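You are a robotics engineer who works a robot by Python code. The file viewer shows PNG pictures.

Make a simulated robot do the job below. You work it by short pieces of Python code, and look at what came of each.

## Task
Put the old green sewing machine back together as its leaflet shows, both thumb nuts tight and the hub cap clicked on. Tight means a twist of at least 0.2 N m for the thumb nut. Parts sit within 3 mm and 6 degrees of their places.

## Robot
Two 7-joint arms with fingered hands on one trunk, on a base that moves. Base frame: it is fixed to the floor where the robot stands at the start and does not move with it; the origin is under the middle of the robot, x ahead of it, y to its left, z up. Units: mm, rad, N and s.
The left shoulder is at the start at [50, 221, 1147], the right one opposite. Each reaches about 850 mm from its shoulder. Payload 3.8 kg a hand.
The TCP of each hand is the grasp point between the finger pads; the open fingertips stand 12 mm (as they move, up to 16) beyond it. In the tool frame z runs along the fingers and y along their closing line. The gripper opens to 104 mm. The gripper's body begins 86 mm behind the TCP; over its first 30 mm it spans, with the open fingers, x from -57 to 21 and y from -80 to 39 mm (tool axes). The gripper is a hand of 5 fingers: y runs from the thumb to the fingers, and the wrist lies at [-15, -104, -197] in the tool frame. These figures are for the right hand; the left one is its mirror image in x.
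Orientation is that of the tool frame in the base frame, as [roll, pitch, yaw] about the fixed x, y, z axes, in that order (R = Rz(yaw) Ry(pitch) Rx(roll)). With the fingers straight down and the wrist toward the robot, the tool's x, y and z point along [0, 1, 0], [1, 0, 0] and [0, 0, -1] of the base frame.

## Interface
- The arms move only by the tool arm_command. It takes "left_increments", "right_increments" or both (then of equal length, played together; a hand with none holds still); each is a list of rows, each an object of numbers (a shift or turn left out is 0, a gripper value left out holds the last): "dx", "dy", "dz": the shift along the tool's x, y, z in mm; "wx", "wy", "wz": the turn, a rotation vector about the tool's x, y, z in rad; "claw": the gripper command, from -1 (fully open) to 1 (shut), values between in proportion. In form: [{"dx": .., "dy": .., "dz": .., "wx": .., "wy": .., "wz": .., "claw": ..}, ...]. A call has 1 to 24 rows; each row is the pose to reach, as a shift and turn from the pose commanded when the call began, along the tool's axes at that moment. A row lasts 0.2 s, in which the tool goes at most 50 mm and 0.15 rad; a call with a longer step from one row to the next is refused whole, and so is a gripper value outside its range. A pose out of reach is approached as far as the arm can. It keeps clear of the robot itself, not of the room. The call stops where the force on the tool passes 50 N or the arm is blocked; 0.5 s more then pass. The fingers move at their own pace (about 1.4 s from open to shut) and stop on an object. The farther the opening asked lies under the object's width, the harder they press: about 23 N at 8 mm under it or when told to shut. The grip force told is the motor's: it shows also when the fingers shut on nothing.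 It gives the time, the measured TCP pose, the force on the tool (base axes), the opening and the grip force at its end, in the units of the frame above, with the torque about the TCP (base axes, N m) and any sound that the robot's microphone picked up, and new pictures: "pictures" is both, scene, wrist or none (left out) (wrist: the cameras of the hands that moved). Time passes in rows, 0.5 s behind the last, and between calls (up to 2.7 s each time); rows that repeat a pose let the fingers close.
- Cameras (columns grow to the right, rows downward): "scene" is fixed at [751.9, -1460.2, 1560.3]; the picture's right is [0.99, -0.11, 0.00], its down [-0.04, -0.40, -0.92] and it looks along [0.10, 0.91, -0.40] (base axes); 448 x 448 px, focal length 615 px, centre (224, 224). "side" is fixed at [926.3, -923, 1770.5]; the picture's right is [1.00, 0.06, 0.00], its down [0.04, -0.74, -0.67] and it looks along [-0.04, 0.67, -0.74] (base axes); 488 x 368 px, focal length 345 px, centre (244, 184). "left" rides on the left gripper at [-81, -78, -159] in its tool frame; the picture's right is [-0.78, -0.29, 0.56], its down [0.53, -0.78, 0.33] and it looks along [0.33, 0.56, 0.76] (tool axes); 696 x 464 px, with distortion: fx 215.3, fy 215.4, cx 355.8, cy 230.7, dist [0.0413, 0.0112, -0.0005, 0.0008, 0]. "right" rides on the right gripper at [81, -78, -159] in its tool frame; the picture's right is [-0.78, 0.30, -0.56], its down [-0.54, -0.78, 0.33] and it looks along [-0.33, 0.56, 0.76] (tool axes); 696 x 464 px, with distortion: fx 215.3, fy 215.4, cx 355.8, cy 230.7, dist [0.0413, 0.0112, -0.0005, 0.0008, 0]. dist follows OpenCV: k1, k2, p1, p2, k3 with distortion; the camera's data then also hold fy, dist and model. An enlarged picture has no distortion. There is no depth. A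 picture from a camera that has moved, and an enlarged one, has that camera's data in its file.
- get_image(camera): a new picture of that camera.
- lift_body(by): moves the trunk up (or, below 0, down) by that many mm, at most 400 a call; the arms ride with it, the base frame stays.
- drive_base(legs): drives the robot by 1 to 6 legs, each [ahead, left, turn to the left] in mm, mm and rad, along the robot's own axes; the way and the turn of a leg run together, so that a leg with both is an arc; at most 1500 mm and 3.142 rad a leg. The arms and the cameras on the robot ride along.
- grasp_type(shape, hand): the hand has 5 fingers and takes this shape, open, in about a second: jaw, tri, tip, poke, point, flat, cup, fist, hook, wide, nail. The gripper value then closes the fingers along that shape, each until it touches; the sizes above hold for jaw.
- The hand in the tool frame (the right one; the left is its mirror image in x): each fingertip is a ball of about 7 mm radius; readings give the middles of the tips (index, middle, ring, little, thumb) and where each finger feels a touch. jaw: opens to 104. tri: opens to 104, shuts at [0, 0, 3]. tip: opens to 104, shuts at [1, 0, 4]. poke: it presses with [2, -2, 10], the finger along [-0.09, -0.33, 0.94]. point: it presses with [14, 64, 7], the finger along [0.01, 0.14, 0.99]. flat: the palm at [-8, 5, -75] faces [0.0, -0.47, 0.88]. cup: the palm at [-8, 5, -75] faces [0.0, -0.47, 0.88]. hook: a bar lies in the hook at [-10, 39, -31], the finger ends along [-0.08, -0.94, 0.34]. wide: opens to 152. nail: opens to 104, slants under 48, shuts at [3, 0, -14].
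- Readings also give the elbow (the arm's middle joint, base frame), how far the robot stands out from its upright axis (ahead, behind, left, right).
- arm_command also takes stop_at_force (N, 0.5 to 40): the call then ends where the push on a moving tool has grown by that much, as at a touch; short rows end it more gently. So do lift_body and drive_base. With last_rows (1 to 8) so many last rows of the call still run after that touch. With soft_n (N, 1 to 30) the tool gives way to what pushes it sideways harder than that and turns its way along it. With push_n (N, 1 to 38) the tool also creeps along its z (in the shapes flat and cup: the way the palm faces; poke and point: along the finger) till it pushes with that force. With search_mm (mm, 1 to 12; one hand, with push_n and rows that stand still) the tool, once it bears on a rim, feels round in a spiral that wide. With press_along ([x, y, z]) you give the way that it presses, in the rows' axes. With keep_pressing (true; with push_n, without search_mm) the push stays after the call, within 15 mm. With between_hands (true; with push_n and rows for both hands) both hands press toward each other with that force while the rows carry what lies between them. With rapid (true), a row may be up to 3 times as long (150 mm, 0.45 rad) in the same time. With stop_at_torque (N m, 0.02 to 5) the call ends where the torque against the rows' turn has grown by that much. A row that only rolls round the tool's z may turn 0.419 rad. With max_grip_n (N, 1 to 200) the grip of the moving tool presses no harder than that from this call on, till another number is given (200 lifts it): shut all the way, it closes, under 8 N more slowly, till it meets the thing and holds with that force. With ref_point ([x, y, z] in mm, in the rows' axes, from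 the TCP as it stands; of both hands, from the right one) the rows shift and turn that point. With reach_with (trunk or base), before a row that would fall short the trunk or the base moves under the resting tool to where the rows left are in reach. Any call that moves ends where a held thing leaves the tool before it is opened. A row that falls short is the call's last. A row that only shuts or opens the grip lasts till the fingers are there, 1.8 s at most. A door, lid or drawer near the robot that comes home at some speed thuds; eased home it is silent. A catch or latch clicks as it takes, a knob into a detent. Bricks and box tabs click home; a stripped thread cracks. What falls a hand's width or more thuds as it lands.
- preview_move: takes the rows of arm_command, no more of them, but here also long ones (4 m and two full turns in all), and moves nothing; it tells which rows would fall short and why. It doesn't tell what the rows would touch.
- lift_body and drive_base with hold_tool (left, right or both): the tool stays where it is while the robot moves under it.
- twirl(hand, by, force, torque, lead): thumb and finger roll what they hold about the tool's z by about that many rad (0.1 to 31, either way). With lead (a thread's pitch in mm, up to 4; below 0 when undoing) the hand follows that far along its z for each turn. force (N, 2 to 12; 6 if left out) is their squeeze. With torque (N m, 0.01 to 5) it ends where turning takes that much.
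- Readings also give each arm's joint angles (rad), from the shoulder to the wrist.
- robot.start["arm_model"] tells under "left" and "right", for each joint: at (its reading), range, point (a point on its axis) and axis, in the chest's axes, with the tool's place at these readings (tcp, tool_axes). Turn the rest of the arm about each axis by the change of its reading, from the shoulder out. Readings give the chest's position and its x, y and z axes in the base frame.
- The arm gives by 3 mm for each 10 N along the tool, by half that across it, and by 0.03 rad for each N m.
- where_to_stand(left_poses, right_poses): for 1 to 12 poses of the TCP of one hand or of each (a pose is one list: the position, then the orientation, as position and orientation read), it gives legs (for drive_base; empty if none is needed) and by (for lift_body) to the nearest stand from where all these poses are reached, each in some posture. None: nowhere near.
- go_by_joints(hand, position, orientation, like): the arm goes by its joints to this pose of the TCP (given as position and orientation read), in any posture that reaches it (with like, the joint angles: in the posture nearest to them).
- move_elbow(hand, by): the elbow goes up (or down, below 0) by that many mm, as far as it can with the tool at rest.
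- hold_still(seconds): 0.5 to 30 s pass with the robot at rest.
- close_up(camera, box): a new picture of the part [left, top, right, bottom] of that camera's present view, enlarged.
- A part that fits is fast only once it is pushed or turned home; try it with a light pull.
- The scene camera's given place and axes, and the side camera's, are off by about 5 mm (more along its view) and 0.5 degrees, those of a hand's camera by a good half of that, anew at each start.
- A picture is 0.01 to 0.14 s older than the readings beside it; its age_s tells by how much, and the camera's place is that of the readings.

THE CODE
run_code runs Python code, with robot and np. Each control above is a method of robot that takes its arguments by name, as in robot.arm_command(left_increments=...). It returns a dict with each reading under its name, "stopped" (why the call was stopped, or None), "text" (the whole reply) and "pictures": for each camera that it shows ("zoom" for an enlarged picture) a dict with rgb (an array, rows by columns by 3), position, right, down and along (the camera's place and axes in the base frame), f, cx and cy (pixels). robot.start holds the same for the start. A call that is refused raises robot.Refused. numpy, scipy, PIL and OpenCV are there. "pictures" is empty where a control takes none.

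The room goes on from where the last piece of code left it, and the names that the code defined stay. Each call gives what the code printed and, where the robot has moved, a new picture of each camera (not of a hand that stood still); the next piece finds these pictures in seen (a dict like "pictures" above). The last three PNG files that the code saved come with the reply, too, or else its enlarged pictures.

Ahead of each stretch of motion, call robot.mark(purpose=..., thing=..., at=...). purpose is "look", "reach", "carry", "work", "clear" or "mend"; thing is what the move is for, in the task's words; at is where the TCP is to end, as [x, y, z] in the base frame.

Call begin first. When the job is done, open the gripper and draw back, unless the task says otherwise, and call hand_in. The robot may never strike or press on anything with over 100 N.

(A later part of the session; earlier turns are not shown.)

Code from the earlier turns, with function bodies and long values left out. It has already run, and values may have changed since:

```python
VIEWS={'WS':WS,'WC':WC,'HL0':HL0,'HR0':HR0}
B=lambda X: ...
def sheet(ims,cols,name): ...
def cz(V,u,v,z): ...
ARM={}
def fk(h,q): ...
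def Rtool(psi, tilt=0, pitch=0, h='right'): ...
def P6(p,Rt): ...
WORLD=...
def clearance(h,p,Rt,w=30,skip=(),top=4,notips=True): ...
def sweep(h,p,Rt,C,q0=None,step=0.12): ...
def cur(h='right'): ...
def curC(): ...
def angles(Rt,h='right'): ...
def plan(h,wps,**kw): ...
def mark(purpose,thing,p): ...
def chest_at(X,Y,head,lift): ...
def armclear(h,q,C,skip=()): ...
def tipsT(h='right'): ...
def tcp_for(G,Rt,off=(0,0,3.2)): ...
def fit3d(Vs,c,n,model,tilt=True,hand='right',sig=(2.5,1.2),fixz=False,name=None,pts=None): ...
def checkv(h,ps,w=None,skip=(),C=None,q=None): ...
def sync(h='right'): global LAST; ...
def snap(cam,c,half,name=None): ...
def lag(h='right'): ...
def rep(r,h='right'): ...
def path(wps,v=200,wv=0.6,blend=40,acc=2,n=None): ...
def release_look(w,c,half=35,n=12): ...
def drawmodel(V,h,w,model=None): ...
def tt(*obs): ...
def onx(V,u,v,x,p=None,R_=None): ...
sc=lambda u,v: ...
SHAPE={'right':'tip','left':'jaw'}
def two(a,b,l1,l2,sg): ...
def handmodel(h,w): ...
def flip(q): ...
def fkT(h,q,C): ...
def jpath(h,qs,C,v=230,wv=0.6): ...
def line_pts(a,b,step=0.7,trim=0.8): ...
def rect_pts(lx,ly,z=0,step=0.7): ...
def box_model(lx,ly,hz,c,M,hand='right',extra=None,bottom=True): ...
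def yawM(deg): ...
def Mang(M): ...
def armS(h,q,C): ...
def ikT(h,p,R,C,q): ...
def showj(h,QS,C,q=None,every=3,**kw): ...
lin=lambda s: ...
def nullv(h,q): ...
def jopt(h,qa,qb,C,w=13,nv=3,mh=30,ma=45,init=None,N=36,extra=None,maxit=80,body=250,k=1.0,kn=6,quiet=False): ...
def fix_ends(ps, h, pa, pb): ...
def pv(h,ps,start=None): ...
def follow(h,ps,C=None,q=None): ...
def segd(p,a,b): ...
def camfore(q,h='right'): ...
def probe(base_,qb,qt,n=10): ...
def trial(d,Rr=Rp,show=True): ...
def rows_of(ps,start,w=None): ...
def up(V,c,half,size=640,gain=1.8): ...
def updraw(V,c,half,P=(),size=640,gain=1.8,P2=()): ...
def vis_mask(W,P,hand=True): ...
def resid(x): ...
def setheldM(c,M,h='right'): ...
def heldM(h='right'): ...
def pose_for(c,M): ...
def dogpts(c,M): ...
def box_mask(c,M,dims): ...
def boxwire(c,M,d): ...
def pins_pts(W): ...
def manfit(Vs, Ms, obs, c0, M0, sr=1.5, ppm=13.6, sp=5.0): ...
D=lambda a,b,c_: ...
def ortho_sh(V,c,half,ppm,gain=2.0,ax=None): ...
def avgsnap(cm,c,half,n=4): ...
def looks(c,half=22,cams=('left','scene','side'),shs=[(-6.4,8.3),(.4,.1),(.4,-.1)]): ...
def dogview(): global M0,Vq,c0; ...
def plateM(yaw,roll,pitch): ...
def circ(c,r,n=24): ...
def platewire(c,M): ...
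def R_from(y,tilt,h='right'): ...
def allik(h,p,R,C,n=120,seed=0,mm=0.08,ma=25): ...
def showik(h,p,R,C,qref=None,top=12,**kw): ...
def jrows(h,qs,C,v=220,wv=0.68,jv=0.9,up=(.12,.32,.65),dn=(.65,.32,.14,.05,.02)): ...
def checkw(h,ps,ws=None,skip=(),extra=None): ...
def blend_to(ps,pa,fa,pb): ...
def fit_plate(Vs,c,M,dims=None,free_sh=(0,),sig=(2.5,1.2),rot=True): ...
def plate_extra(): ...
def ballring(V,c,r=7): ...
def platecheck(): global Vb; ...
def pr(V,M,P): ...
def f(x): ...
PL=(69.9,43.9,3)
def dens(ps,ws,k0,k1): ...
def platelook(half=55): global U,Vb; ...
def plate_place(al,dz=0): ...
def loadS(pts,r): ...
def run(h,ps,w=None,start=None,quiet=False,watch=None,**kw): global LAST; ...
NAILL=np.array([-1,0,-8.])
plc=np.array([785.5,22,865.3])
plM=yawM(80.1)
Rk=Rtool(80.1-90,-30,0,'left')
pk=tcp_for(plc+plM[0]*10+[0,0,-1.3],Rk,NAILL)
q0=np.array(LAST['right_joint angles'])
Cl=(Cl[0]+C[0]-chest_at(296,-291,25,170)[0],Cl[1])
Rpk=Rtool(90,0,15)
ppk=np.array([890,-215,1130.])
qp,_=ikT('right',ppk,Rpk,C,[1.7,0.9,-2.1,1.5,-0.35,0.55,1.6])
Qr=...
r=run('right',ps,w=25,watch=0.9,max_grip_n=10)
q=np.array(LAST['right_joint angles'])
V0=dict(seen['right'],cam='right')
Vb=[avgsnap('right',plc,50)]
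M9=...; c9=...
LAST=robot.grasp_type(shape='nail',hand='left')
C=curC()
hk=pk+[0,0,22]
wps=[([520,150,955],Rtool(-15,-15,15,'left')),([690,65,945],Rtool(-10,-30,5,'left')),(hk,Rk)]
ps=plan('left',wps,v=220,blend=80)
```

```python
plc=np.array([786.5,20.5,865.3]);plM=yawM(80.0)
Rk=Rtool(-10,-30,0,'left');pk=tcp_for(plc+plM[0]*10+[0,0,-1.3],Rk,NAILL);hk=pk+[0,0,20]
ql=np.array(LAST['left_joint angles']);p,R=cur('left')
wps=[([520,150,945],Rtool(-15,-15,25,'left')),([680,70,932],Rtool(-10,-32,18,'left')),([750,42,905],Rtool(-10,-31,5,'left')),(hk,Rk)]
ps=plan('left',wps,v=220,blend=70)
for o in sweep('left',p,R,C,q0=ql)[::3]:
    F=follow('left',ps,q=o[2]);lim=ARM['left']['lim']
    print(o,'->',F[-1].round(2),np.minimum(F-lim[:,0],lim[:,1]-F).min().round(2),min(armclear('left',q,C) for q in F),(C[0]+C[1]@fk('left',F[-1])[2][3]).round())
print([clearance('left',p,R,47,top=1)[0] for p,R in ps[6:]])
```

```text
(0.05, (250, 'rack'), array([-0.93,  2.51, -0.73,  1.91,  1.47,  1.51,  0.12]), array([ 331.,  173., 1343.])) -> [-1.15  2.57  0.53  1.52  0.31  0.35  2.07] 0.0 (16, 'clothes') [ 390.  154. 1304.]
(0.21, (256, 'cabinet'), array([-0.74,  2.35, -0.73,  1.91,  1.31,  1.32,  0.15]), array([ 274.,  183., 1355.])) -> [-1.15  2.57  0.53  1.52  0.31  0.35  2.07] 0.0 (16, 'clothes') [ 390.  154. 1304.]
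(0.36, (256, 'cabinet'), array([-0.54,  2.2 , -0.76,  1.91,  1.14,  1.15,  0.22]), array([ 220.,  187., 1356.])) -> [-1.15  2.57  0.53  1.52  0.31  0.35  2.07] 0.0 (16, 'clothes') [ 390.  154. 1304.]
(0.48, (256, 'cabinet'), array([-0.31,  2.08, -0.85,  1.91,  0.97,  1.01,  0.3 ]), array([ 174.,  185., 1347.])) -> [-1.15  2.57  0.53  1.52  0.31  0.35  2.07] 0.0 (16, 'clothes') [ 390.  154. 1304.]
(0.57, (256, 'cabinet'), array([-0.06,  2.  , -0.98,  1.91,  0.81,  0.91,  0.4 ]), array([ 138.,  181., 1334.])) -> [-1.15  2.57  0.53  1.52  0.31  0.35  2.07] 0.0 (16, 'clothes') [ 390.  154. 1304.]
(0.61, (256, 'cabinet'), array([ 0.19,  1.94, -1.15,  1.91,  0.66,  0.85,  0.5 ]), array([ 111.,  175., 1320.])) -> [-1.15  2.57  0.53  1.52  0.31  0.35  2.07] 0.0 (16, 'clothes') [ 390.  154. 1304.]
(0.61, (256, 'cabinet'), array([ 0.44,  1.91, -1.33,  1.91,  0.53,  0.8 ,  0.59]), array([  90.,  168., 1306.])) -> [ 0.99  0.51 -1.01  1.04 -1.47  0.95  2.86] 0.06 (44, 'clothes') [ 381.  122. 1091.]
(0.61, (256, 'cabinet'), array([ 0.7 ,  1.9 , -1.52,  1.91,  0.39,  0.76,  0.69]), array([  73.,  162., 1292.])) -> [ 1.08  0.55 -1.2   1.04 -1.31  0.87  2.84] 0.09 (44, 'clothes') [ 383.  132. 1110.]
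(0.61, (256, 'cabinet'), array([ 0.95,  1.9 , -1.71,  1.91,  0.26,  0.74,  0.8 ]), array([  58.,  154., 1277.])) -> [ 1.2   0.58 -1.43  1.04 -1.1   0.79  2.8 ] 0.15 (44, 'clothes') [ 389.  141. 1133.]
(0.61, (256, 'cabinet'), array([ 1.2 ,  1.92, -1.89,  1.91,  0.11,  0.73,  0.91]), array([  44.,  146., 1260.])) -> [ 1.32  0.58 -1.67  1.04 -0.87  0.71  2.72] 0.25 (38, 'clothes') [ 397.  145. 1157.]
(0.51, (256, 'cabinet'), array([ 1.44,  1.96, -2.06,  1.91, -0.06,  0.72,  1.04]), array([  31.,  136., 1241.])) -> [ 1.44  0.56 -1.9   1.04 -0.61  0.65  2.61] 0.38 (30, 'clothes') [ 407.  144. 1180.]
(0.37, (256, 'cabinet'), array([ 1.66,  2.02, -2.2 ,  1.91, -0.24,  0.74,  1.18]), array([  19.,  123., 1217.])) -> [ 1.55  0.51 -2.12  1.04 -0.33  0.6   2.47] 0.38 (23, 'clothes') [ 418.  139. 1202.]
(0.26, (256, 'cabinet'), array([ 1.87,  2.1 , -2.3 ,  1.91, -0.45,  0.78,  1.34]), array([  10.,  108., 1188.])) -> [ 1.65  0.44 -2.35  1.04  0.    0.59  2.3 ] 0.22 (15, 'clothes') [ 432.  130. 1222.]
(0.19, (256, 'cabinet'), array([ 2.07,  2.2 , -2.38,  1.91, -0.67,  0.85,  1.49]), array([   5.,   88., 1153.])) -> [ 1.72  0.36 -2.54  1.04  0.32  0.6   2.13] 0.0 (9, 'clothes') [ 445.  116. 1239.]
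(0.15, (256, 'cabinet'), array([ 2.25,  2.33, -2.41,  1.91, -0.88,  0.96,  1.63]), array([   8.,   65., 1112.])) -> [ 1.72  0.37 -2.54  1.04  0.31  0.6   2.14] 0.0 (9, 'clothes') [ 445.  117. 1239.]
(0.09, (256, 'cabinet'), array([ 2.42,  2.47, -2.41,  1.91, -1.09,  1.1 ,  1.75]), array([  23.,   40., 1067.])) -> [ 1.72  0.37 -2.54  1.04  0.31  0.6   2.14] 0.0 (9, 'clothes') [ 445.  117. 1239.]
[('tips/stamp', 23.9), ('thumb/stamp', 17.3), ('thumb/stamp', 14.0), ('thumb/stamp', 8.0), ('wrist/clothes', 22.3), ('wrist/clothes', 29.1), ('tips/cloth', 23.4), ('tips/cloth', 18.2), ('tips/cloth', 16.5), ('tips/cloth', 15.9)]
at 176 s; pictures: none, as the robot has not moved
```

```python
Rq=Rtool(0,-37,0,'left');pq=tcp_for(np.array([689.2,-191.9+10,944.2]),Rq,NAILL);print(pq,clearance('left',pq,Rq,42,top=7))
car=path([(pk,Rk),(pk+[0,0,25],Rk),(np.array([720,-20,925.]),Rtool(-6,-35,5,'left')),(np.array([660,-85,950.]),Rtool(-2,-37,0,'left')),(pq+[-20,40,16],Rq),(pq+[0,0,10],Rq),(pq,Rq)],v=150,blend=30)
for p,R in car: print(p.round(),clearance('left',p,R,42,top=2))
lim=ARM['left']['lim']
for o in sweep('left',pk,Rk,C,q0=[1.2,0.58,-1.43,1.04,-1.1,0.79,2.8])[::3]+sweep('left',pk,Rk,C,q0=[1.2,0.58,-1.43,1.04,2.0,-0.79,-0.3])[::3]:
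    F=follow('left',car,q=o[2]);print(o,'->',F[-1].round(2),np.minimum(F-lim[:,0],lim[:,1]-F).min().round(2),min(armclear('left',q,C) for q in F),np.abs(np.diff(F,axis=0)).max().round(2),(C[0]+C[1]@fk('left',F[-1])[2][3]).round())
```

```text
[ 689.2        -185.91588468  937.2091009 ] [('ring/bed', 1.4), ('index/face', 2.1), ('index/head', 2.2), ('palm/face', 3.7), ('thumb/bed', 4.0), ('little/bed', 4.3), ('index/bed', 5.2)]
[788.  27. 862.] [('tips/cloth', 3.3), ('index/cloth', 3.5)]
[787.  27. 875.] [('tips/cloth', 15.4), ('index/cloth', 17.1)]
[771.  16. 892.] [('wrist/clothes', 26.4), ('little/table', 36.8)]
[751.   1. 905.] [('wrist/clothes', 18.8), ('cam/clothes', 34.9)]
[730. -13. 918.] [('wrist/clothes', 18.3), ('thumb/stamp', 22.6)]
[711. -31. 929.] [('thumb/stamp', 23.8), ('tips/stamp', 23.8)]
[692. -51. 937.] [('palm/towel', 29.5), ('thumb/towel', 29.6)]
[674. -71. 944.] [('palm/towel', 12.8), ('thumb/towel', 17.0)]
[664. -94. 950.] [('palm/towel', 3.0), ('index/towel', 17.0)]
[ 666. -121.  952.] [('palm/towel', 0.8), ('index/towel', 14.8)]
[ 672. -149.  952.] [('palm/towel', -0.2), ('thumb/towel', 15.1)]
[ 683. -174.  949.] [('index/head', 8.4), ('index/face', 8.4)]
[ 689. -185.  945.] [('index/head', 0.4), ('index/face', 0.4)]
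[ 689. -186.  940.] [('index/head', 0.7), ('index/face', 0.7)]
[ 689. -186.  938.] [('index/face', 1.7), ('index/head', 1.8)]
[ 689. -186.  937.] [('ring/bed', 1.4), ('index/face', 2.1)]
(0.02, (21, 'clothes'), array([ 1.66,  0.34, -2.54,  0.98,  0.35,  0.61,  2.1 ]), array([ 449.,  111., 1223.])) -> [ 1.82  0.57 -2.24  1.99  0.43 -0.25  2.12] 0.01 (10, 'clothes') 0.19 [ 405.  151. 1268.]
(0.2, (28, 'clothes'), array([ 1.6 ,  0.41, -2.37,  0.98,  0.08,  0.6 ,  2.23]), array([ 438.,  122., 1210.])) -> [ 1.89  0.51 -2.33  1.99  0.19 -0.23  2.43] 0.08 (16, 'clothes') 0.19 [ 414.  141. 1288.]
(0.37, (36, 'clothes'), array([ 1.53,  0.47, -2.19,  0.98, -0.19,  0.6 ,  2.37]), array([ 426.,  131., 1195.])) -> [ 1.96  0.45 -2.4   1.99 -0.07 -0.22  2.75] 0.08 (22, 'clothes') 0.19 [ 422.  129. 1305.]
(0.51, (43, 'clothes'), array([ 1.45,  0.51, -2.  ,  0.98, -0.45,  0.62,  2.49]), array([ 416.,  136., 1178.])) -> [ 2.    0.41 -2.45  1.99 -0.26 -0.23  3.  ] 0.0 (26, 'clothes') 0.19 [ 428.  119. 1317.]
(0.4, (50, 'clothes'), array([ 1.35,  0.54, -1.8 ,  0.98, -0.7 ,  0.67,  2.61]), array([ 406.,  138., 1159.])) -> [ 2.    0.41 -2.45  1.99 -0.26 -0.23  3.  ] 0.0 (32, 'clothes') 0.19 [ 428.  119. 1317.]
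(0.31, (57, 'clothes'), array([ 1.24,  0.55, -1.58,  0.98, -0.93,  0.73,  2.7 ]), array([ 398.,  136., 1138.])) -> [ 2.    0.41 -2.45  1.99 -0.26 -0.23  3.  ] 0.0 (37, 'clothes') 0.22 [ 428.  119. 1317.]
(0.24, (64, 'clothes'), array([ 1.12,  0.54, -1.34,  0.98, -1.16,  0.81,  2.76]), array([ 390.,  130., 1116.])) -> [ 2.    0.41 -2.45  1.99 -0.26 -0.23  3.  ] 0.0 (39, 'clothes') 0.31 [ 428.  119. 1317.]
(0.2, (70, 'clothes'), array([ 1.01,  0.5 , -1.1 ,  0.98, -1.38,  0.9 ,  2.8 ]), array([ 385.,  120., 1093.])) -> [ 2.    0.41 -2.45  1.99 -0.26 -0.23  3.  ] 0.0 (39, 'clothes') 0.48 [ 428.  119. 1317.]
(0.19, (74, 'clothes'), array([ 0.9 ,  0.44, -0.85,  0.98, -1.59,  1.  ,  2.81]), array([ 383.,  104., 1071.])) -> [ 0.03 -0.4  -0.14  1.98 -2.77  1.53  3.  ] 0.0 (40, 'clothes') 0.6 [ 298. -179.  970.]
(0.21, (78, 'clothes'), array([ 0.82,  0.35, -0.61,  0.98, -1.8 ,  1.1 ,  2.79]), array([ 385.,   83., 1052.])) -> [ 0.03 -0.4  -0.14  1.98 -2.77  1.53  3.  ] 0.0 (40, 'clothes') 0.33 [ 298. -179.  970.]
(0.25, (72, 'stamp'), array([ 0.76,  0.24, -0.38,  0.98, -2.01,  1.21,  2.75]), array([ 390.,   57., 1037.])) -> [ 0.03 -0.4  -0.14  1.98 -2.77  1.53  3.  ] 0.0 (40, 'clothes') 0.23 [ 298. -179.  970.]
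(0.31, (66, 'stamp'), array([ 0.72,  0.11, -0.14,  0.98, -2.22,  1.31,  2.69]), array([ 400.,   29., 1028.])) -> [ 0.03 -0.4  -0.14  1.98 -2.77  1.53  3.  ] 0.0 (40, 'clothes') 0.19 [ 298. -179.  970.]
(0.38, (65, 'stamp'), array([ 0.72, -0.02,  0.08,  0.98, -2.44,  1.39,  2.61]), array([4.130e+02, 1.000e+00, 1.026e+03])) -> [ 0.03 -0.4  -0.14  1.98 -2.77  1.53  3.  ] 0.0 (40, 'clothes') 0.19 [ 298. -179.  970.]
(0.21, (68, 'stamp'), array([ 0.74, -0.14,  0.31,  0.98, -2.65,  1.46,  2.51]), array([ 429.,  -25., 1032.])) -> [ 0.03 -0.4  -0.14  1.98 -2.77  1.53  3.  ] 0.0 (40, 'clothes') 0.19 [ 298. -179.  970.]
(0.02, (39, 'clothes'), array([ 1.5 ,  0.49, -2.11,  0.98,  2.85, -0.61, -0.72]), array([ 422.,  133., 1188.])) -> [ 2.01  0.4  -2.46  1.99  2.85  0.24 -0.11] 0.0 (24, 'clothes') 0.19 [ 429.  117. 1319.]
(0.27, (46, 'clothes'), array([ 1.41,  0.52, -1.92,  0.98,  2.59, -0.64, -0.6 ]), array([ 412.,  137., 1170.])) -> [ 2.05  0.34 -2.52  1.99  2.67  0.26  0.13] 0.02 (28, 'clothes') 0.19 [ 435.  104. 1332.]
(0.52, (53, 'clothes'), array([ 1.3 ,  0.54, -1.71,  0.98,  2.34, -0.69, -0.49]), array([ 402.,  138., 1150.])) -> [ 2.06  0.33 -2.53  1.99  2.63  0.27  0.19] 0.0 (34, 'clothes') 0.44 [ 437.  101. 1335.]
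(0.75, (60, 'clothes'), array([ 1.19,  0.55, -1.48,  0.98,  2.11, -0.76, -0.42]), array([ 394.,  135., 1129.])) -> [ 1.36  0.73 -1.74  1.99  0.9  -0.5   1.33] 0.46 (39, 'clothes') 0.26 [ 361.  171. 1170.]
(0.93, (67, 'clothes'), array([ 1.08,  0.53, -1.24,  0.98,  1.89, -0.84, -0.36]), array([ 388.,  127., 1106.])) -> [ 1.06  0.74 -1.42  1.99  0.93 -0.65  1.11] 0.46 (40, 'clothes') 0.19 [ 338.  161. 1115.]
(0.88, (72, 'clothes'), array([ 0.96,  0.48, -1.  ,  0.98,  1.68, -0.94, -0.34]), array([ 384.,  114., 1084.])) -> [ 0.8   0.67 -1.13  1.99  0.92 -0.81  0.93] 0.46 (40, 'clothes') 0.19 [ 319.  138. 1065.]
(0.8, (76, 'clothes'), array([ 0.87,  0.4 , -0.75,  0.98,  1.47, -1.04, -0.34]), array([ 383.,   96., 1063.])) -> [ 0.56  0.55 -0.87  1.99  0.86 -0.97  0.77] 0.46 (40, 'clothes') 0.19 [ 302.   99. 1019.]
(0.71, (77, 'stamp'), array([ 0.79,  0.3 , -0.51,  0.98,  1.26, -1.15, -0.36]), array([ 387.,   73., 1045.])) -> [ 0.37  0.37 -0.65  1.99  0.78 -1.14  0.59] 0.46 (40, 'clothes') 0.19 [289.  43. 979.]
(0.59, (69, 'stamp'), array([ 0.74,  0.19, -0.28,  0.98,  1.05, -1.25, -0.41]), array([ 394.,   46., 1032.])) -> [ 0.22  0.14 -0.46  1.99  0.66 -1.29  0.39] 0.46 (40, 'clothes') 0.19 [284. -26. 955.]
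(0.46, (65, 'stamp'), array([ 0.72,  0.06, -0.05,  0.98,  0.83, -1.35, -0.48]), array([ 405.,   17., 1026.])) -> [ 0.11 -0.13 -0.31  1.99  0.5  -1.44  0.17] 0.27 (40, 'clothes') 0.19 [ 288. -105.  952.]
(0.33, (65, 'stamp'), array([ 0.72, -0.07,  0.18,  0.98,  0.62, -1.42, -0.57]), array([ 420.,  -10., 1027.])) -> [ 0.05 -0.4  -0.17  1.99  0.33 -1.54 -0.06] 0.0 (40, 'clothes') 0.19 [ 302. -177.  970.]
(0.21, (70, 'stamp'), array([ 0.76, -0.19,  0.41,  0.98,  0.4 , -1.48, -0.67]), array([ 436.,  -35., 1036.])) -> [ 0.05 -0.4  -0.17  1.99  0.33 -1.54 -0.06] 0.0 (40, 'clothes') 0.19 [ 302. -177.  970.]
(0.1, (76, 'stamp'), array([ 0.83, -0.3 ,  0.64,  0.98,  0.18, -1.51, -0.78]), array([ 453.,  -55., 1051.])) -> [ 0.05 -0.4  -0.17  1.99  0.33 -1.54 -0.06] 0.0 (40, 'clothes') 0.19 [ 302. -177.  970.]
(0.01, (64, 'towel'), array([ 0.91, -0.39,  0.88,  0.98, -0.03, -1.52, -0.89]), array([ 469.,  -69., 1070.])) -> [ 0.05 -0.4  -0.17  1.99  0.33 -1.54 -0.06] 0.0 (40, 'clothes') 0.23 [ 302. -177.  970.]
at 176 s; pictures: none, as the robot has not moved
```

```python
qk=np.array([1.03,0.51,-1.15,0.98,1.8,-0.87,-0.35])
pa,Ra=np.array([520,115,965.]),Rtool(-10,-30,15,'left')
app=path([(pa,Ra),(np.array([640,60,945.]),Rtool(-10,-34,12,'left')),(np.array([725,35,925.]),Rtool(-10,-34,6,'left')),(pk+[-12,0,30],Rk),(hk,Rk)],v=200,blend=50)
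qk2,_=ikT('left',hk,Rk,C,qk);F=follow('left',app[::-1]+[(pa,Ra)],q=qk2)[::-1];qa=F[0];print(qa.round(2),(C[0]+C[1]@fk('left',qa)[2][3]).round(),np.minimum(F-lim[:,0],lim[:,1]-F).min().round(2))
print([clearance('left',p,R,47,top=1)[0] for p,R in app],min(armclear('left',q,C) for q in F))
for t in np.linspace(0,1,11):
    q=ql+(qa-ql)*t;p,R=fkT('left',q,C);print(round(t,1),p.round(),np.round(angles(R,'left')),clearance('left',p,R,104,top=1),armclear('left',q,C))
```

```text
[ 0.48  1.75 -0.95  2.02  2.85 -0.53 -1.06] [ 110.  185. 1270.] 0.01
[('tips/stamp', 73.8), ('tips/stamp', 66.1), ('tips/stamp', 57.1), ('tips/stamp', 44.6), ('tips/stamp', 33.2), ('tips/stamp', 26.5), ('tips/stamp', 20.6), ('wrist/clothes', 15.1), ('wrist/clothes', 25.2), ('tips/cloth', 23.4), ('tips/cloth', 18.3), ('tips/cloth', 16.5), ('tips/cloth', 15.9)] (37, 'clothes')
0.0 [422. 192. 920.] [-20.  -0.  30.] [('index/table', 105.0)] (258, 'cabinet')
0.1 [450. 228. 922.] [-13.   5.  30.] [('index/table', 104.8)] (262, 'cabinet')
0.2 [467. 259. 922.] [-6.  8. 29.] [('index/table', 118.0)] (256, 'rack')
0.3 [475. 280. 917.] [ 0.  9. 26.] [('little/rack', 117.8)] (246, 'rack')
0.4 [478. 288. 909.] [ 6.  8. 22.] [('little/rack', 108.6)] (236, 'rack')
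0.5 [479. 282. 900.] [ 9.  4. 17.] [('little/rack', 109.4)] (228, 'rack')
0.6 [481. 263. 895.] [11. -0. 12.] [('index/table', 106.2)] (220, 'rack')
0.7 [486. 233. 896.] [10. -6.  8.] [('index/table', 80.9)] (214, 'rack')
0.8 [495. 196. 907.] [  6. -14.   7.] [('index/table', 64.1)] (209, 'rack')
0.9 [507. 155. 930.] [  2. -22.   8.] [('tips/stamp', 49.5)] (205, 'rack')
1.0 [520. 115. 965.] [ -2. -31.  13.] [('tips/stamp', 56.5)] (202, 'rack')
at 176 s; pictures: none, as the robot has not moved
```

```python
for pa,Ra in((np.array([600,70,975.]),Rtool(-10,-30,20,'left')),(np.array([640,60,965.]),Rtool(-10,-34,25,'left')),(np.array([600,70,985.]),Rtool(-20,-20,25,'left'))):
    app=path([(pa,Ra),(np.array([715,38,932.]),Rtool(-10,-34,12,'left')),(pk+[-14,0,32],Rk),(hk,Rk)],v=200,blend=50)
    F=follow('left',app[::-1]+[(pa,Ra)],q=qk2)[::-1];qa=F[0];print(pa,qa.round(2),(C[0]+C[1]@fk('left',qa)[2][3]).round(),np.minimum(F-lim[:,0],lim[:,1]-F).min().round(2))
    print('  ',[clearance('left',p,R,47,top=1)[0][1] for p,R in app],min(armclear('left',q,C) for q in F))
    for t in np.linspace(0,1,7)[1:]:
        q=ql+(qa-ql)*t;p,R=fkT('left',q,C);print('   ',round(t,1),p.round(),np.round(angles(R,'left')),clearance('left',p,R,104,top=1),armclear('left',q,C))
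```

```text
[600.  70. 975.] [ 0.51  1.49 -0.85  2.04  2.33 -0.37 -0.55] [ 141.  197. 1205.] 0.47
   [59.3, 52.9, 43.7, 32.6, 21.0, 20.8, 24.9, 23.5, 18.3, 16.5, 15.9] (43, 'clothes')
    0.2 [479. 223. 924.] [-10.   4.  32.] [('index/table', 103.9)] (253, 'rack')
    0.3 [519. 237. 923.] [-1.  2. 31.] [('thumb/table', 87.4)] (232, 'rack')
    0.5 [547. 229. 919.] [ 7. -3. 27.] [('thumb/table', 65.1)] (214, 'table')
    0.7 [570. 194. 920.] [  9. -10.  21.] [('thumb/table', 48.3)] (202, 'table')
    0.8 [588. 138. 936.] [  7. -20.  17.] [('tips/stamp', 44.2)] (201, 'table')
    1.0 [600.  70. 975.] [  0. -32.  17.] [('tips/stamp', 54.1)] (177, 'clothes')
[640.  60. 965.] [ 0.46  1.31 -0.79  1.95  2.26 -0.34 -0.51] [ 164.  193. 1158.] 0.57
   [41.7, 38.0, 30.6, 19.6, 20.5, 24.9, 23.5, 18.3, 16.5, 15.9] (43, 'clothes')
    0.2 [485. 218. 919.] [-11.   3.  33.] [('index/table', 98.7)] (249, 'rack')
    0.3 [531. 230. 915.] [-1.  1. 33.] [('thumb/table', 70.7)] (219, 'table')
    0.5 [567. 219. 909.] [ 7. -5. 29.] [('thumb/table', 44.8)] (190, 'table')
    0.7 [597. 183. 908.] [ 11. -14.  24.] [('thumb/table', 31.9)] (172, 'table')
    0.8 [622. 127. 924.] [ 10. -24.  20.] [('tips/stamp', 13.7)] (168, 'table')
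    1.0 [640.  60. 965.] [  5. -37.  21.] [('tips/stamp', 22.4)] (157, 'clothes')
[600.  70. 985.] [ 0.47  1.49 -0.78  2.05  2.42 -0.41 -0.85] [ 140.  197. 1207.] 0.44
   [66.2, 59.4, 47.5, 35.1, 22.1, 21.0, 24.9, 23.5, 18.3, 16.5, 15.9] (43, 'clothes')
    0.2 [481. 226. 925.] [-12.   7.  32.] [('index/table', 105.1)] (251, 'rack')
    0.3 [521. 243. 925.] [-4.  8. 31.] [('thumb/table', 92.5)] (229, 'rack')
    0.5 [548. 235. 921.] [ 1.  4. 26.] [('thumb/table', 72.3)] (215, 'table')
    0.7 [570. 198. 922.] [ 2. -3. 22.] [('thumb/table', 53.2)] (206, 'table')
    0.8 [588. 140. 941.] [ -3. -12.  20.] [('tips/stamp', 45.4)] (202, 'clothes')
    1.0 [600.  70. 985.] [-11. -22.  23.] [('tips/stamp', 54.7)] (174, 'clothes')
at 176 s; pictures: none, as the robot has not moved
```

```python
pa,Ra=np.array([600,70,975.]),Rtool(-10,-30,20,'left');qa=[0.51,1.49,-0.85,2.04,2.33,-0.37,-0.55]
mark('mend','needle plate',pk)
P_=P6(pa,Ra);LAST=robot.go_by_joints(hand='left',position=list(P_[:3]),orientation=list(P_[3:]),like=qa);rep(LAST,'left')
C=curC();print(C[0])
app=plan('left',[([715,38,932],Rtool(-10,-34,12,'left')),(pk+[-14,0,32],Rk),(hk,Rk)],v=200,blend=50);hc=checkw('left',app,[47]*len(app))
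```

```text
t=178.9 stop=None left p=[602.41  72.17 974.3 ] ang=(0.08, -31.36, 16.96) F=[ 0.6  0.2 -0.2] M=[0.   0.   0.02] open=101.7 grip=0.1 elbow=[ 144.  199. 1207.] q=[0.529, 1.482, -0.88, 2.039, 2.316, -0.368, -0.545]
   tips [-0.2, 56.3, 3.6] [0.3, -60.3, 2.1] {}
   lag [-2.4 -2.1  0.7]
[ 284.97149678 -298.23360982 1244.        ]
11 rows; hand [44, 35, 27, 32, 20, 20, 24, 23, 18, 16, 15] ('tips/cloth', 15.9) arm (43, 'clothes') ikerr 0.0 margin 0.5 end [ 1.04  0.53 -1.13  1.03  1.78 -0.9  -0.3 ]
  steps 37 0.108 every row is in reach
at 179 s; pictures: scene, left, side
```

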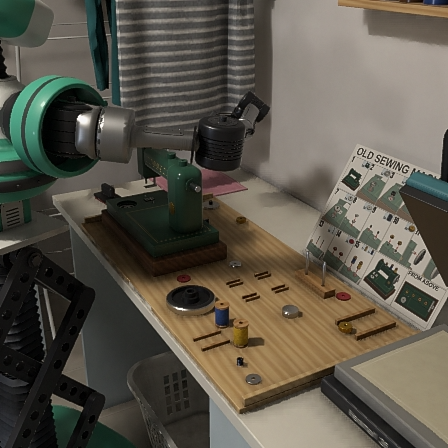

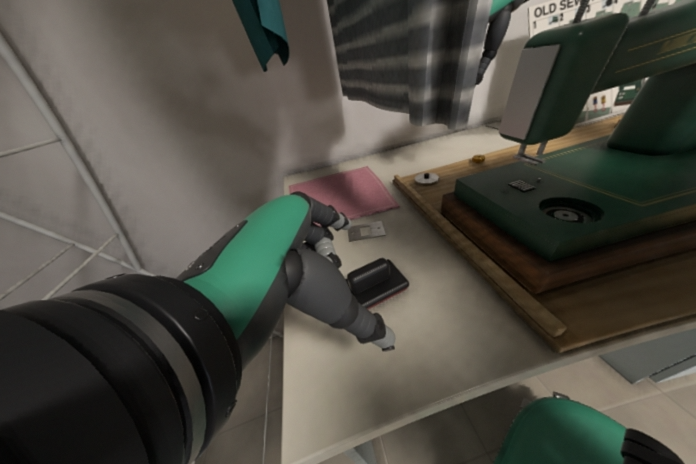

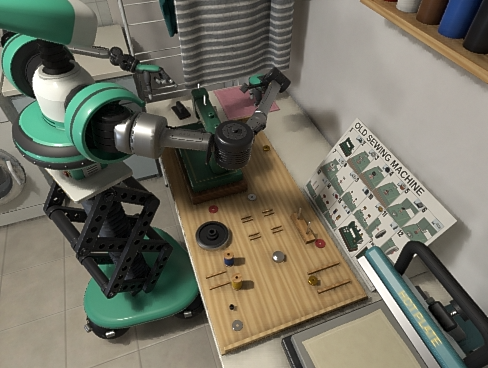

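```python
VIEWS['L5']=dict(seen['left'],cam='left');snap('left',np.array([690,-110,1050.]),90,name='L5t')
r=run('left',app,w=47,stop_at_force=None) if False else run('left',app,w=47)
Vb=[avgsnap(cm,plc,55) for cm in('left','right')]
c9,M9,_=fit3d(Vb[:1],plc,plM,None,tilt=False,fixz=True,sig=(4,2.5,1.6,1.1),hand='left',pts=box_model(*PL,plc,plM,hand='left',extra=plate_extra()));print(c9,Mang(M9))
tt=tipsT('left');print([((t-c9)@M9.T).round(1) for t in tt])
sheet([updraw(V,plc+[0,0,5],60,P=platewire(c9,M9)[::2],P2=np.concatenate([ballring(V,t) for t in tt]),size=690)[0] for V in Vb],2,'a.png')
```

```text
t=181.3 stop=None left p=[788.35  25.75 877.45] ang=(-10.19, -30.13, 0.36) F=[ 0.6  0.4 -0.3] M=[0.02 0.02 0.03] open=48.1 grip=0.1 elbow=[ 378.  128. 1094.] q=[1.005, 0.538, -1.072, 1.072, 1.726, -0.913, -0.278]
   tips [-1.2, 30.7, -13.9] [-0.7, -31.7, -14.0] {"left joints allow a turn about the tool's z of": [0.524, -1.92]}
   lag [-2.6 -0.1  0.7]
[786.53602455  22.18821694 865.3       ] {'yaw': 80.49, 'n': array([0., 0., 1.])}
[array([  9.4, -31.9,  25. ]), array([10.6, 30.5, 24.4])]
at 181 s; pictures: scene, left, side, a.png
```

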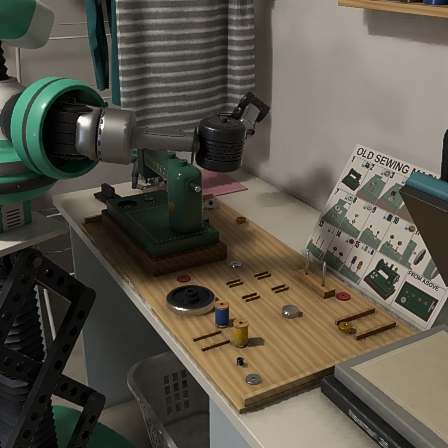

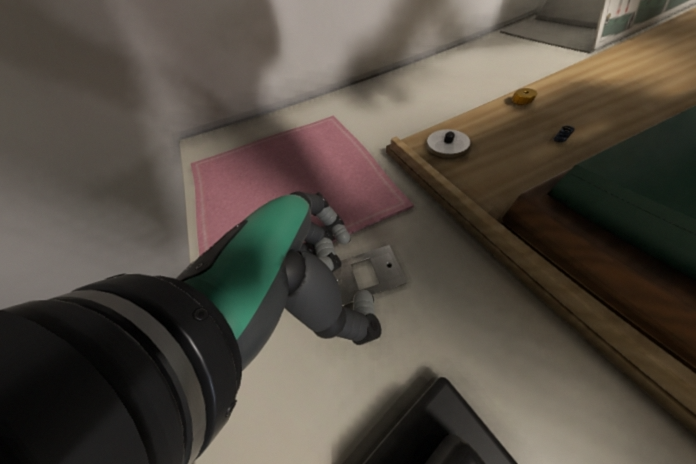

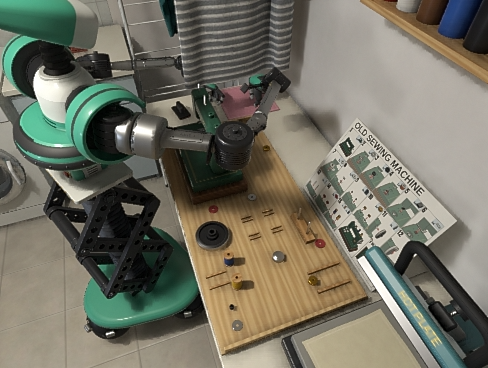

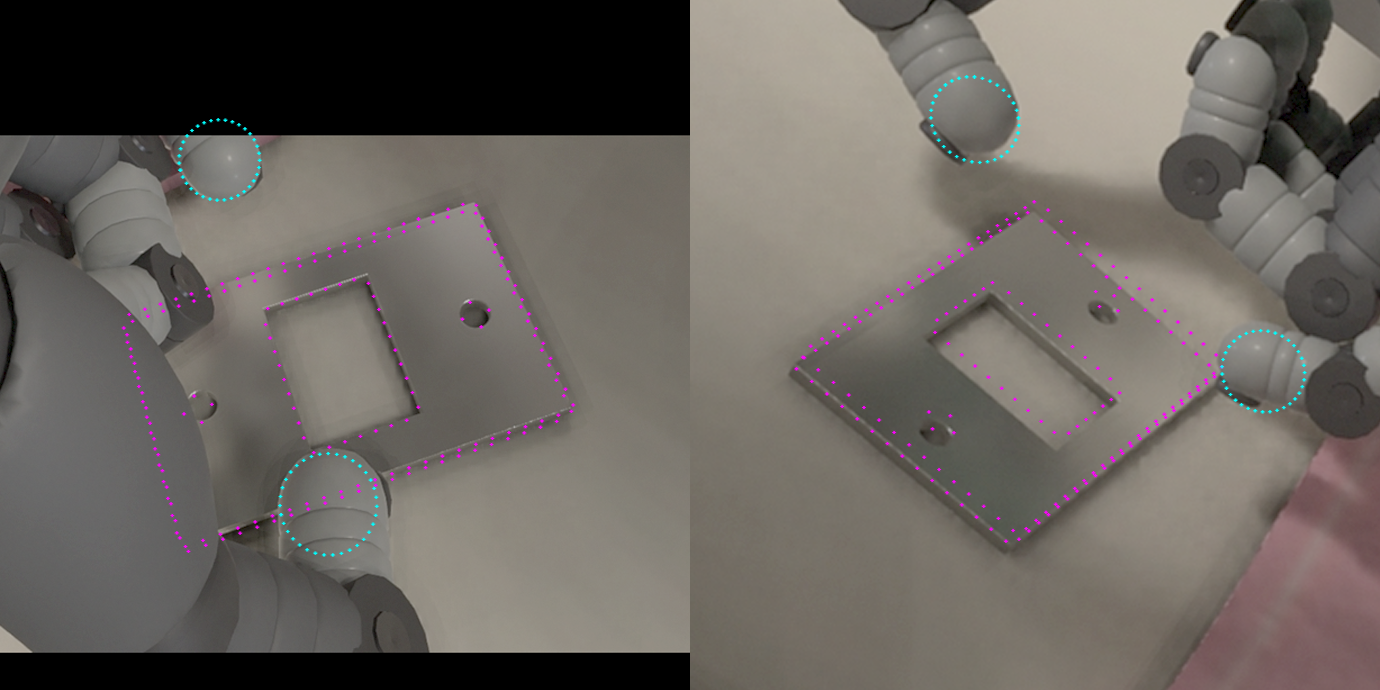

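```python
Vb[1]['sh']=np.array([-3.5,-8.])*(2*60*Vb[1]['f']/np.linalg.norm(B(plc)-Vb[1]['position']))/690*0
for sh in((0,0),(-2.0,-4.5)):
    Vb[1]['sh']=np.array(sh)
    c9,M9,_=fit3d(Vb,np.array([787.3,21.5,863.5]),yawM(80.3),None,tilt=False,sig=(4,2.5,1.6,1.1),pts=lambda W:box_model(*PL,plc,plM,hand='left' if W['cam']=='left' else None,extra=plate_extra())(W));print(sh,c9,Mang(M9))
c10,M10,_=fit3d(Vb[:1],c9,M9,None,tilt=False,sig=(1.6,1.1),pts=box_model(*PL,plc,plM,hand='left',extra=plate_extra()));print('left only',c10,Mang(M10))
print(up(Vb[1],plc+[0,0,5],60,690)[1][0,0])
sheet([updraw(V,plc+[0,0,5],60,P=platewire(c9,M9)[::2],P2=np.concatenate([ballring(V,t) for t in tt]),size=690)[0] for V in Vb],2,'a.png')
```

```text
(0, 0) [787.17041537  21.64147953 863.28711931] {'yaw': 80.63, 'n': array([0., 0., 1.])}
(-2.0, -4.5) [788.01874496  21.30723659 861.85689152] {'yaw': 80.01, 'n': array([0., 0., 1.])}
left only [787.64274365  21.48874187 862.64264058] {'yaw': 80.21, 'n': array([0., 0., 1.])}
1.9165855904358216
at 181 s; pictures: a.png
```

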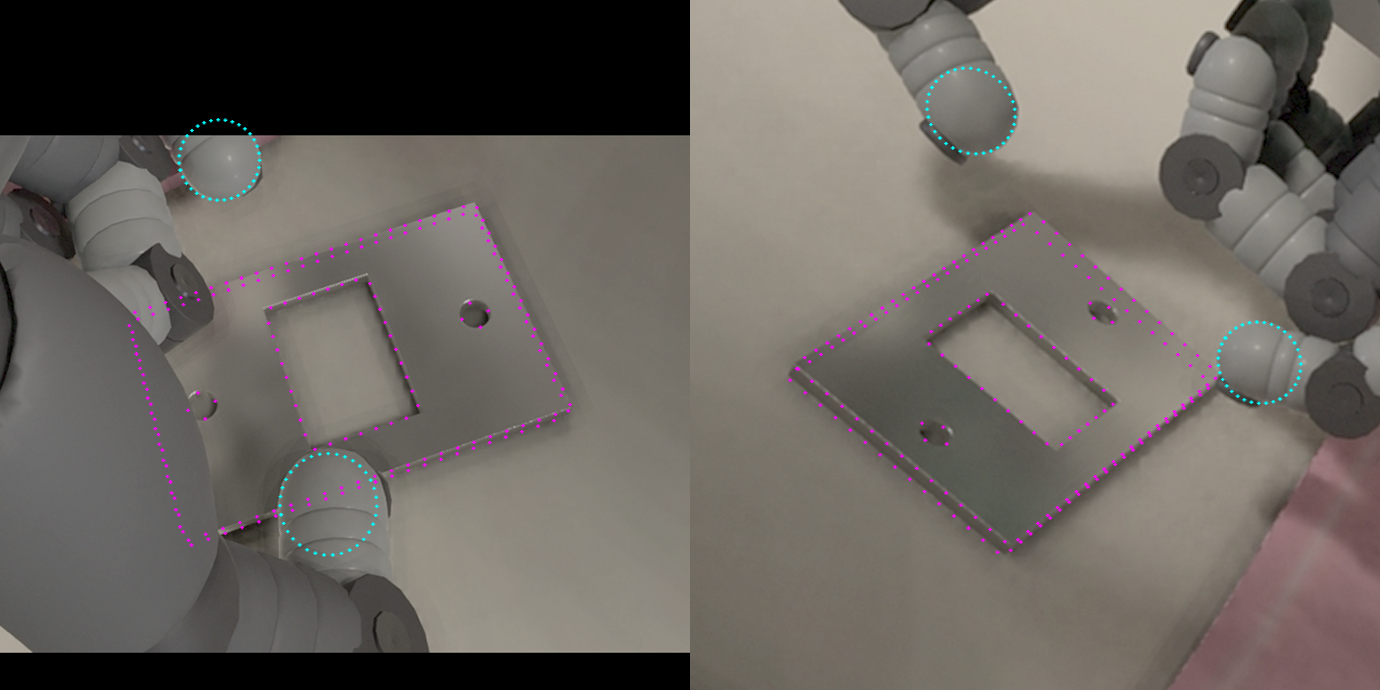

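```python
plc=np.array([787.8,21.4,862.3]);plM=yawM(80.2);WORLD['table'][1][2]=860.0
Rk=Rtool(-9.8,-30,0,'left');pk=plc+plM[0]*8;pk[2]=859.5-6.5;pk+=Rk[:,1]*0.5
ps=plan('left',[(pk+[0,0,5.5],Rk)],v=60);r=run('left',ps+[ps[-1]],stop_at_force=3)
def leftlook(c,M,half=45,fit=True,cams=('left','right'),size=690):
    global Vb
    Vb=[avgsnap(cm,c,half+8) for cm in cams];tt=tipsT('left')
    if fit: c,M,_=fit3d(Vb[:1],c,M,None,tilt=False,fixz=True,sig=(2.5,1.6,1.1),pts=box_model(*PL,c,M,hand='left',extra=plate_extra()))
    print(c.round(2),Mang(M),'balls',[((t-c)@M.T).round(1) for t in tt],LAST.get('left_touch'))
    sheet([updraw(V,c+[0,5,3],half,P=platewire(c,M)[::3],P2=np.concatenate([ballring(V,t)[::2] for t in tt]),size=size,gain=2.0)[0] for V in Vb],2,'a.png');return c,M
_=leftlook(plc,plM)
```

```text
t=182.7 stop=None left p=[788.84  29.74 858.54] ang=(-9.77, -29.85, -0.05) F=[-0.4  0.6  0.3] M=[-0.02 -0.01 -0.02] open=48.1 grip=0.0 elbow=[ 382.  123. 1092.] q=[0.99, 0.506, -1.066, 1.007, 1.728, -0.902, -0.321]
   tips [-1.2, 30.7, -13.9] [-0.7, -31.7, -14.0] {"left joints allow a turn about the tool's z of": [0.524, -1.92]}
   lag [-1.8 -1.2  0.8]
[787.71  21.61 862.3 ] {'yaw': 79.92, 'n': array([0., 0., 1.])} balls [array([ 14.2, -30.4,   8.9]), array([14.4, 32. ,  8.8])] None
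at 183 s; pictures: scene, left, side, a.png
```

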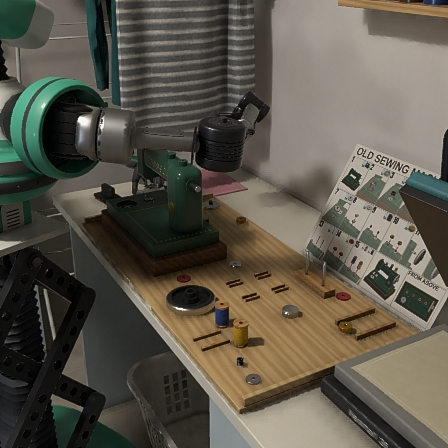

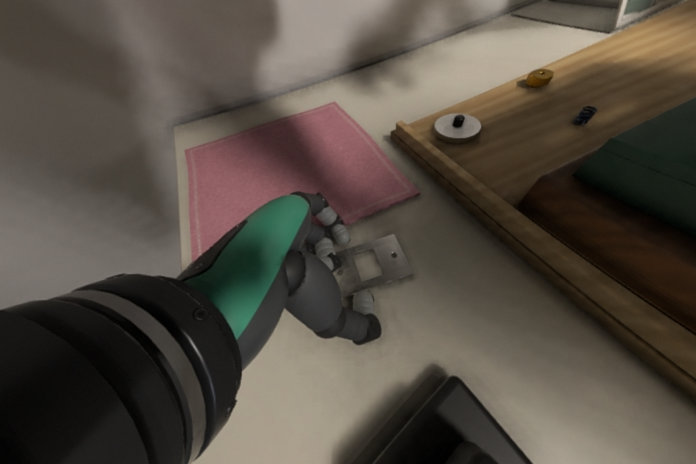

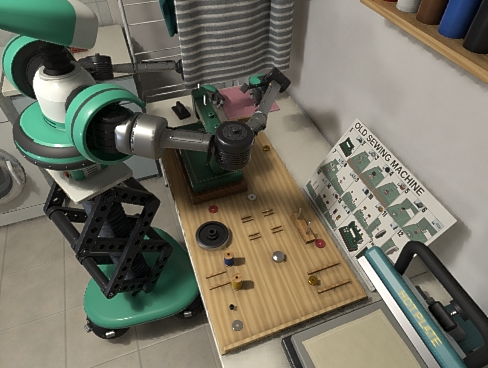

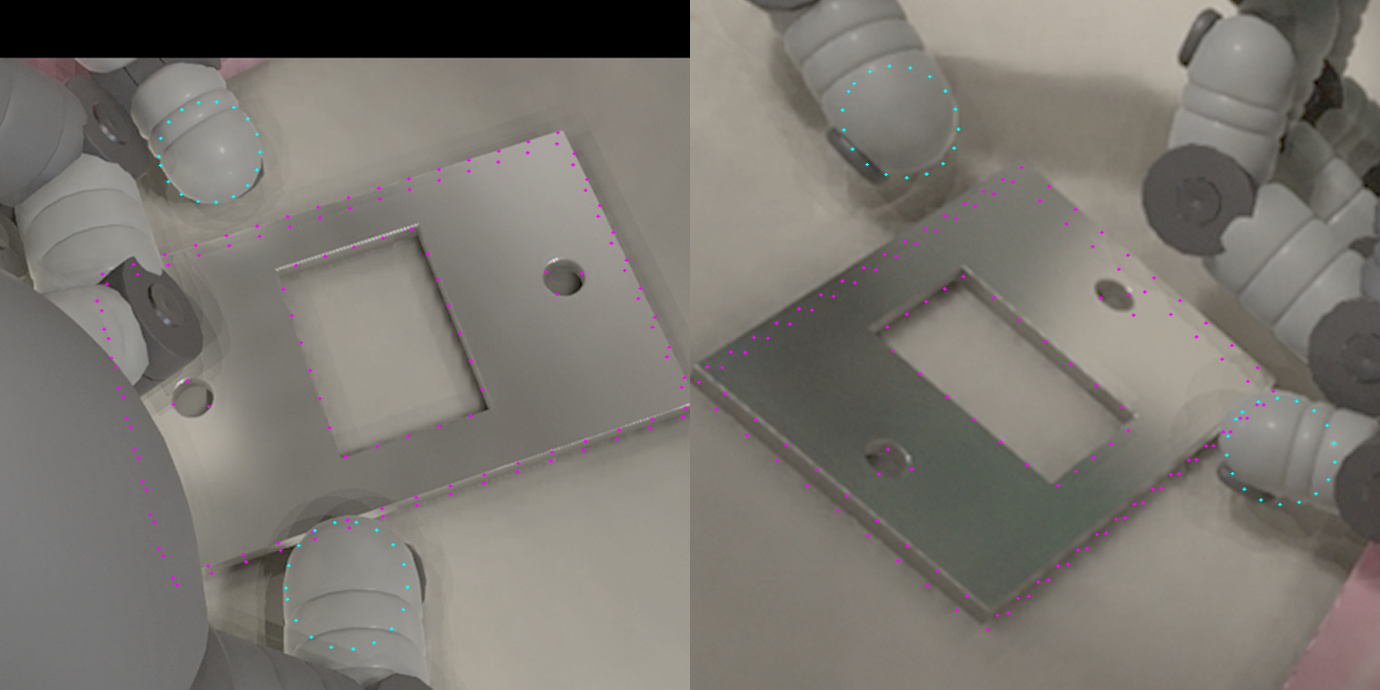

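```python
p,R=cur('left');d=R[:,1]*0.4
ps=[(p+d+[0,0,-z],R) for z in(1.5,3,4.2,5.2,6,6.8,7.6,8.4)]
r=run('left',ps,stop_at_force=2.5)
p,R=cur('left');print([(p+R@np.array(t)).round(1) if t is not None else None for t in r.get('left_touch',[])])
_=leftlook(plc,plM)
```

```text
t=184.2 stop=stopped in row 5 (left hand): the force on the tool changed by as much as was asked; the commanded pose now lies on the row's line, as far along as the tool got left p=[790.37  28.88 855.47] ang=(-9.69, -29.81, -0.02) F=[-0.5  0.   0.7] M=[0.04 0.02 0.02] open=45.0 grip=0.1 elbow=[ 383.  121. 1096.] q=[1.005, 0.506, -1.103, 0.993, 1.761, -0.887, -0.333]
   tips [-1.2, 30.7, -13.9] [-0.8, -31.3, -13.9] {'left_touch': [None, None, None, None, [1.8, -25.7, -5.6]], "left joints allow a turn about the tool's z of": [0.349, -1.92], 'stopped in row 5 (left hand)': "the force on the tool changed by as much as was asked; the commanded pose now lies on the row's line, as far along as the tool got"}
   lag [-2.6 -0.2  0.5]
[None, None, None, None, array([765.8,  37.5, 859.4])]
[788.74  20.71 862.3 ] {'yaw': 80.01, 'n': array([0., 0., 1.])} balls [array([ 14.4, -30.9,   5.8]), array([14.4, 31.1,  5.6])] [None, None, None, None, [1.8, -25.7, -5.6]]
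at 184 s; pictures: scene, left, side, a.png
```

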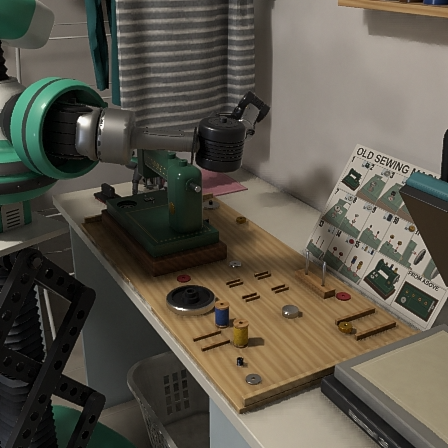

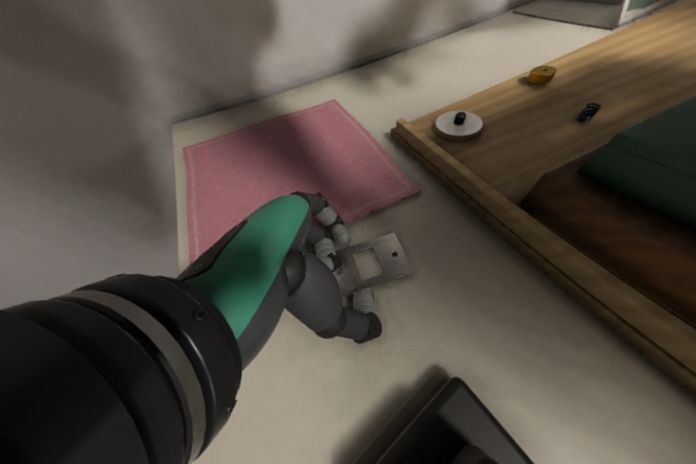

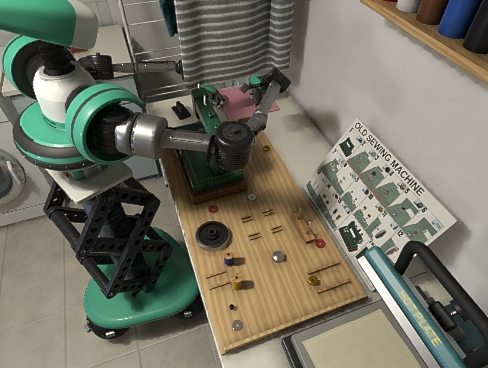

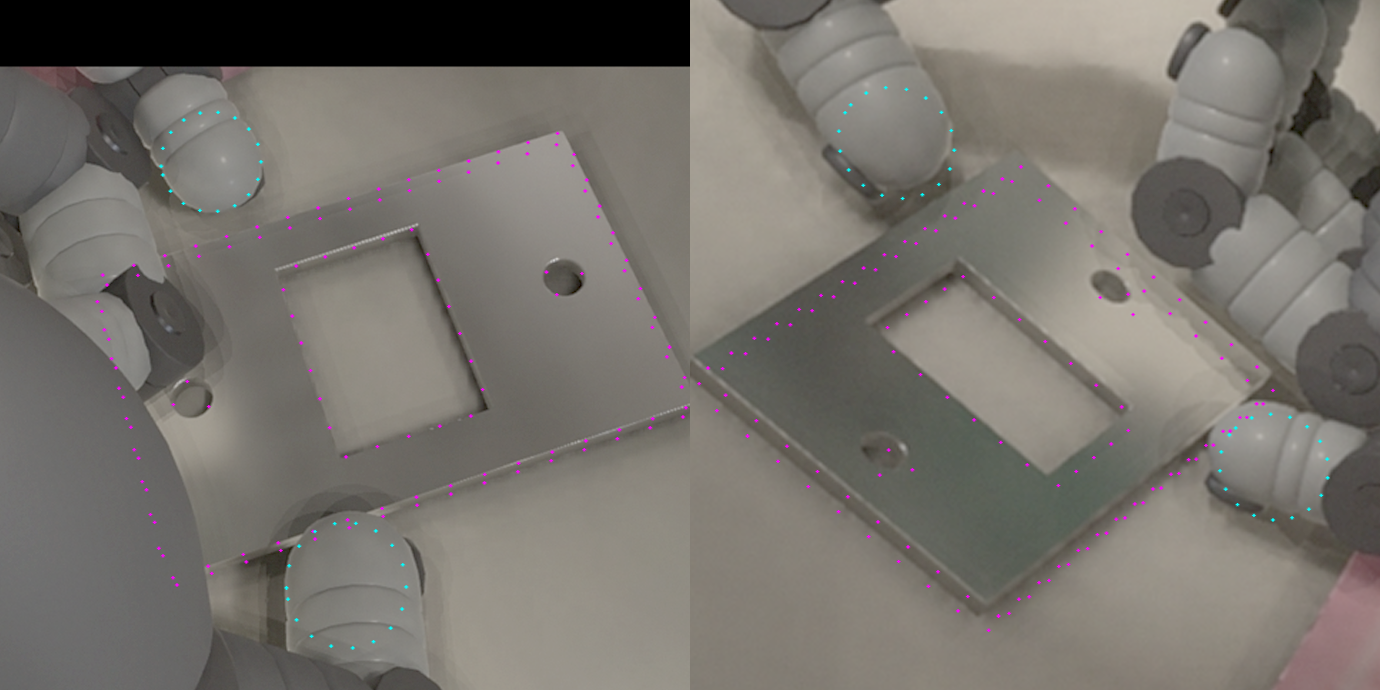

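```python
p,R=cur('left');dn=(R.T@[0,0,-1.]).tolist()
LAST=robot.arm_command(left_increments=[{'dx':0.}]*4+[{'claw':1.0}],push_n=3,press_along=dn,max_grip_n=6);r=LAST;rep(r,'left')
p,R=cur('left');print([(p+R@np.array(t)).round(1) if t is not None else None for t in r.get('left_touch',[])])
_=leftlook(plc,plM)
```

```text
t=186.3 stop=None left p=[788.31  29.42 854.18] ang=(-9.69, -29.79, -0.02) F=[-0.3  0.3  3.5] M=[ 0.01 -0.03 -0.01] open=39.8 grip=6.2 elbow=[ 383.  121. 1096.] q=[1.004, 0.504, -1.101, 0.99, 1.761, -0.887, -0.337]
   tips [-1.8, 25.9, -13.7] [-1.9, -28.4, -14.6] {'left_mean force': [0.26, 0.26, 2.31], 'left_touch': [[2.1, 22.0, -7.3], None, None, None, [2.0, -23.7, -6.8]], "left joints allow a turn about the tool's z of": [0.349, -1.92]}
   lag [-1.5 -0.7 -0.1]
[array([810.9,  31.1, 859.5]), None, None, None, array([765.8,  38.5, 859.1])]
[786.63  20.48 862.3 ] {'yaw': 80.46, 'n': array([0., 0., 1.])} balls [array([ 14.3, -26.1,   4.7]), array([14.8, 28.2,  5.5])] [[2.1, 22.0, -7.3], None, None, None, [2.0, -23.7, -6.8]]
at 186 s; pictures: scene, left, side, a.png
```

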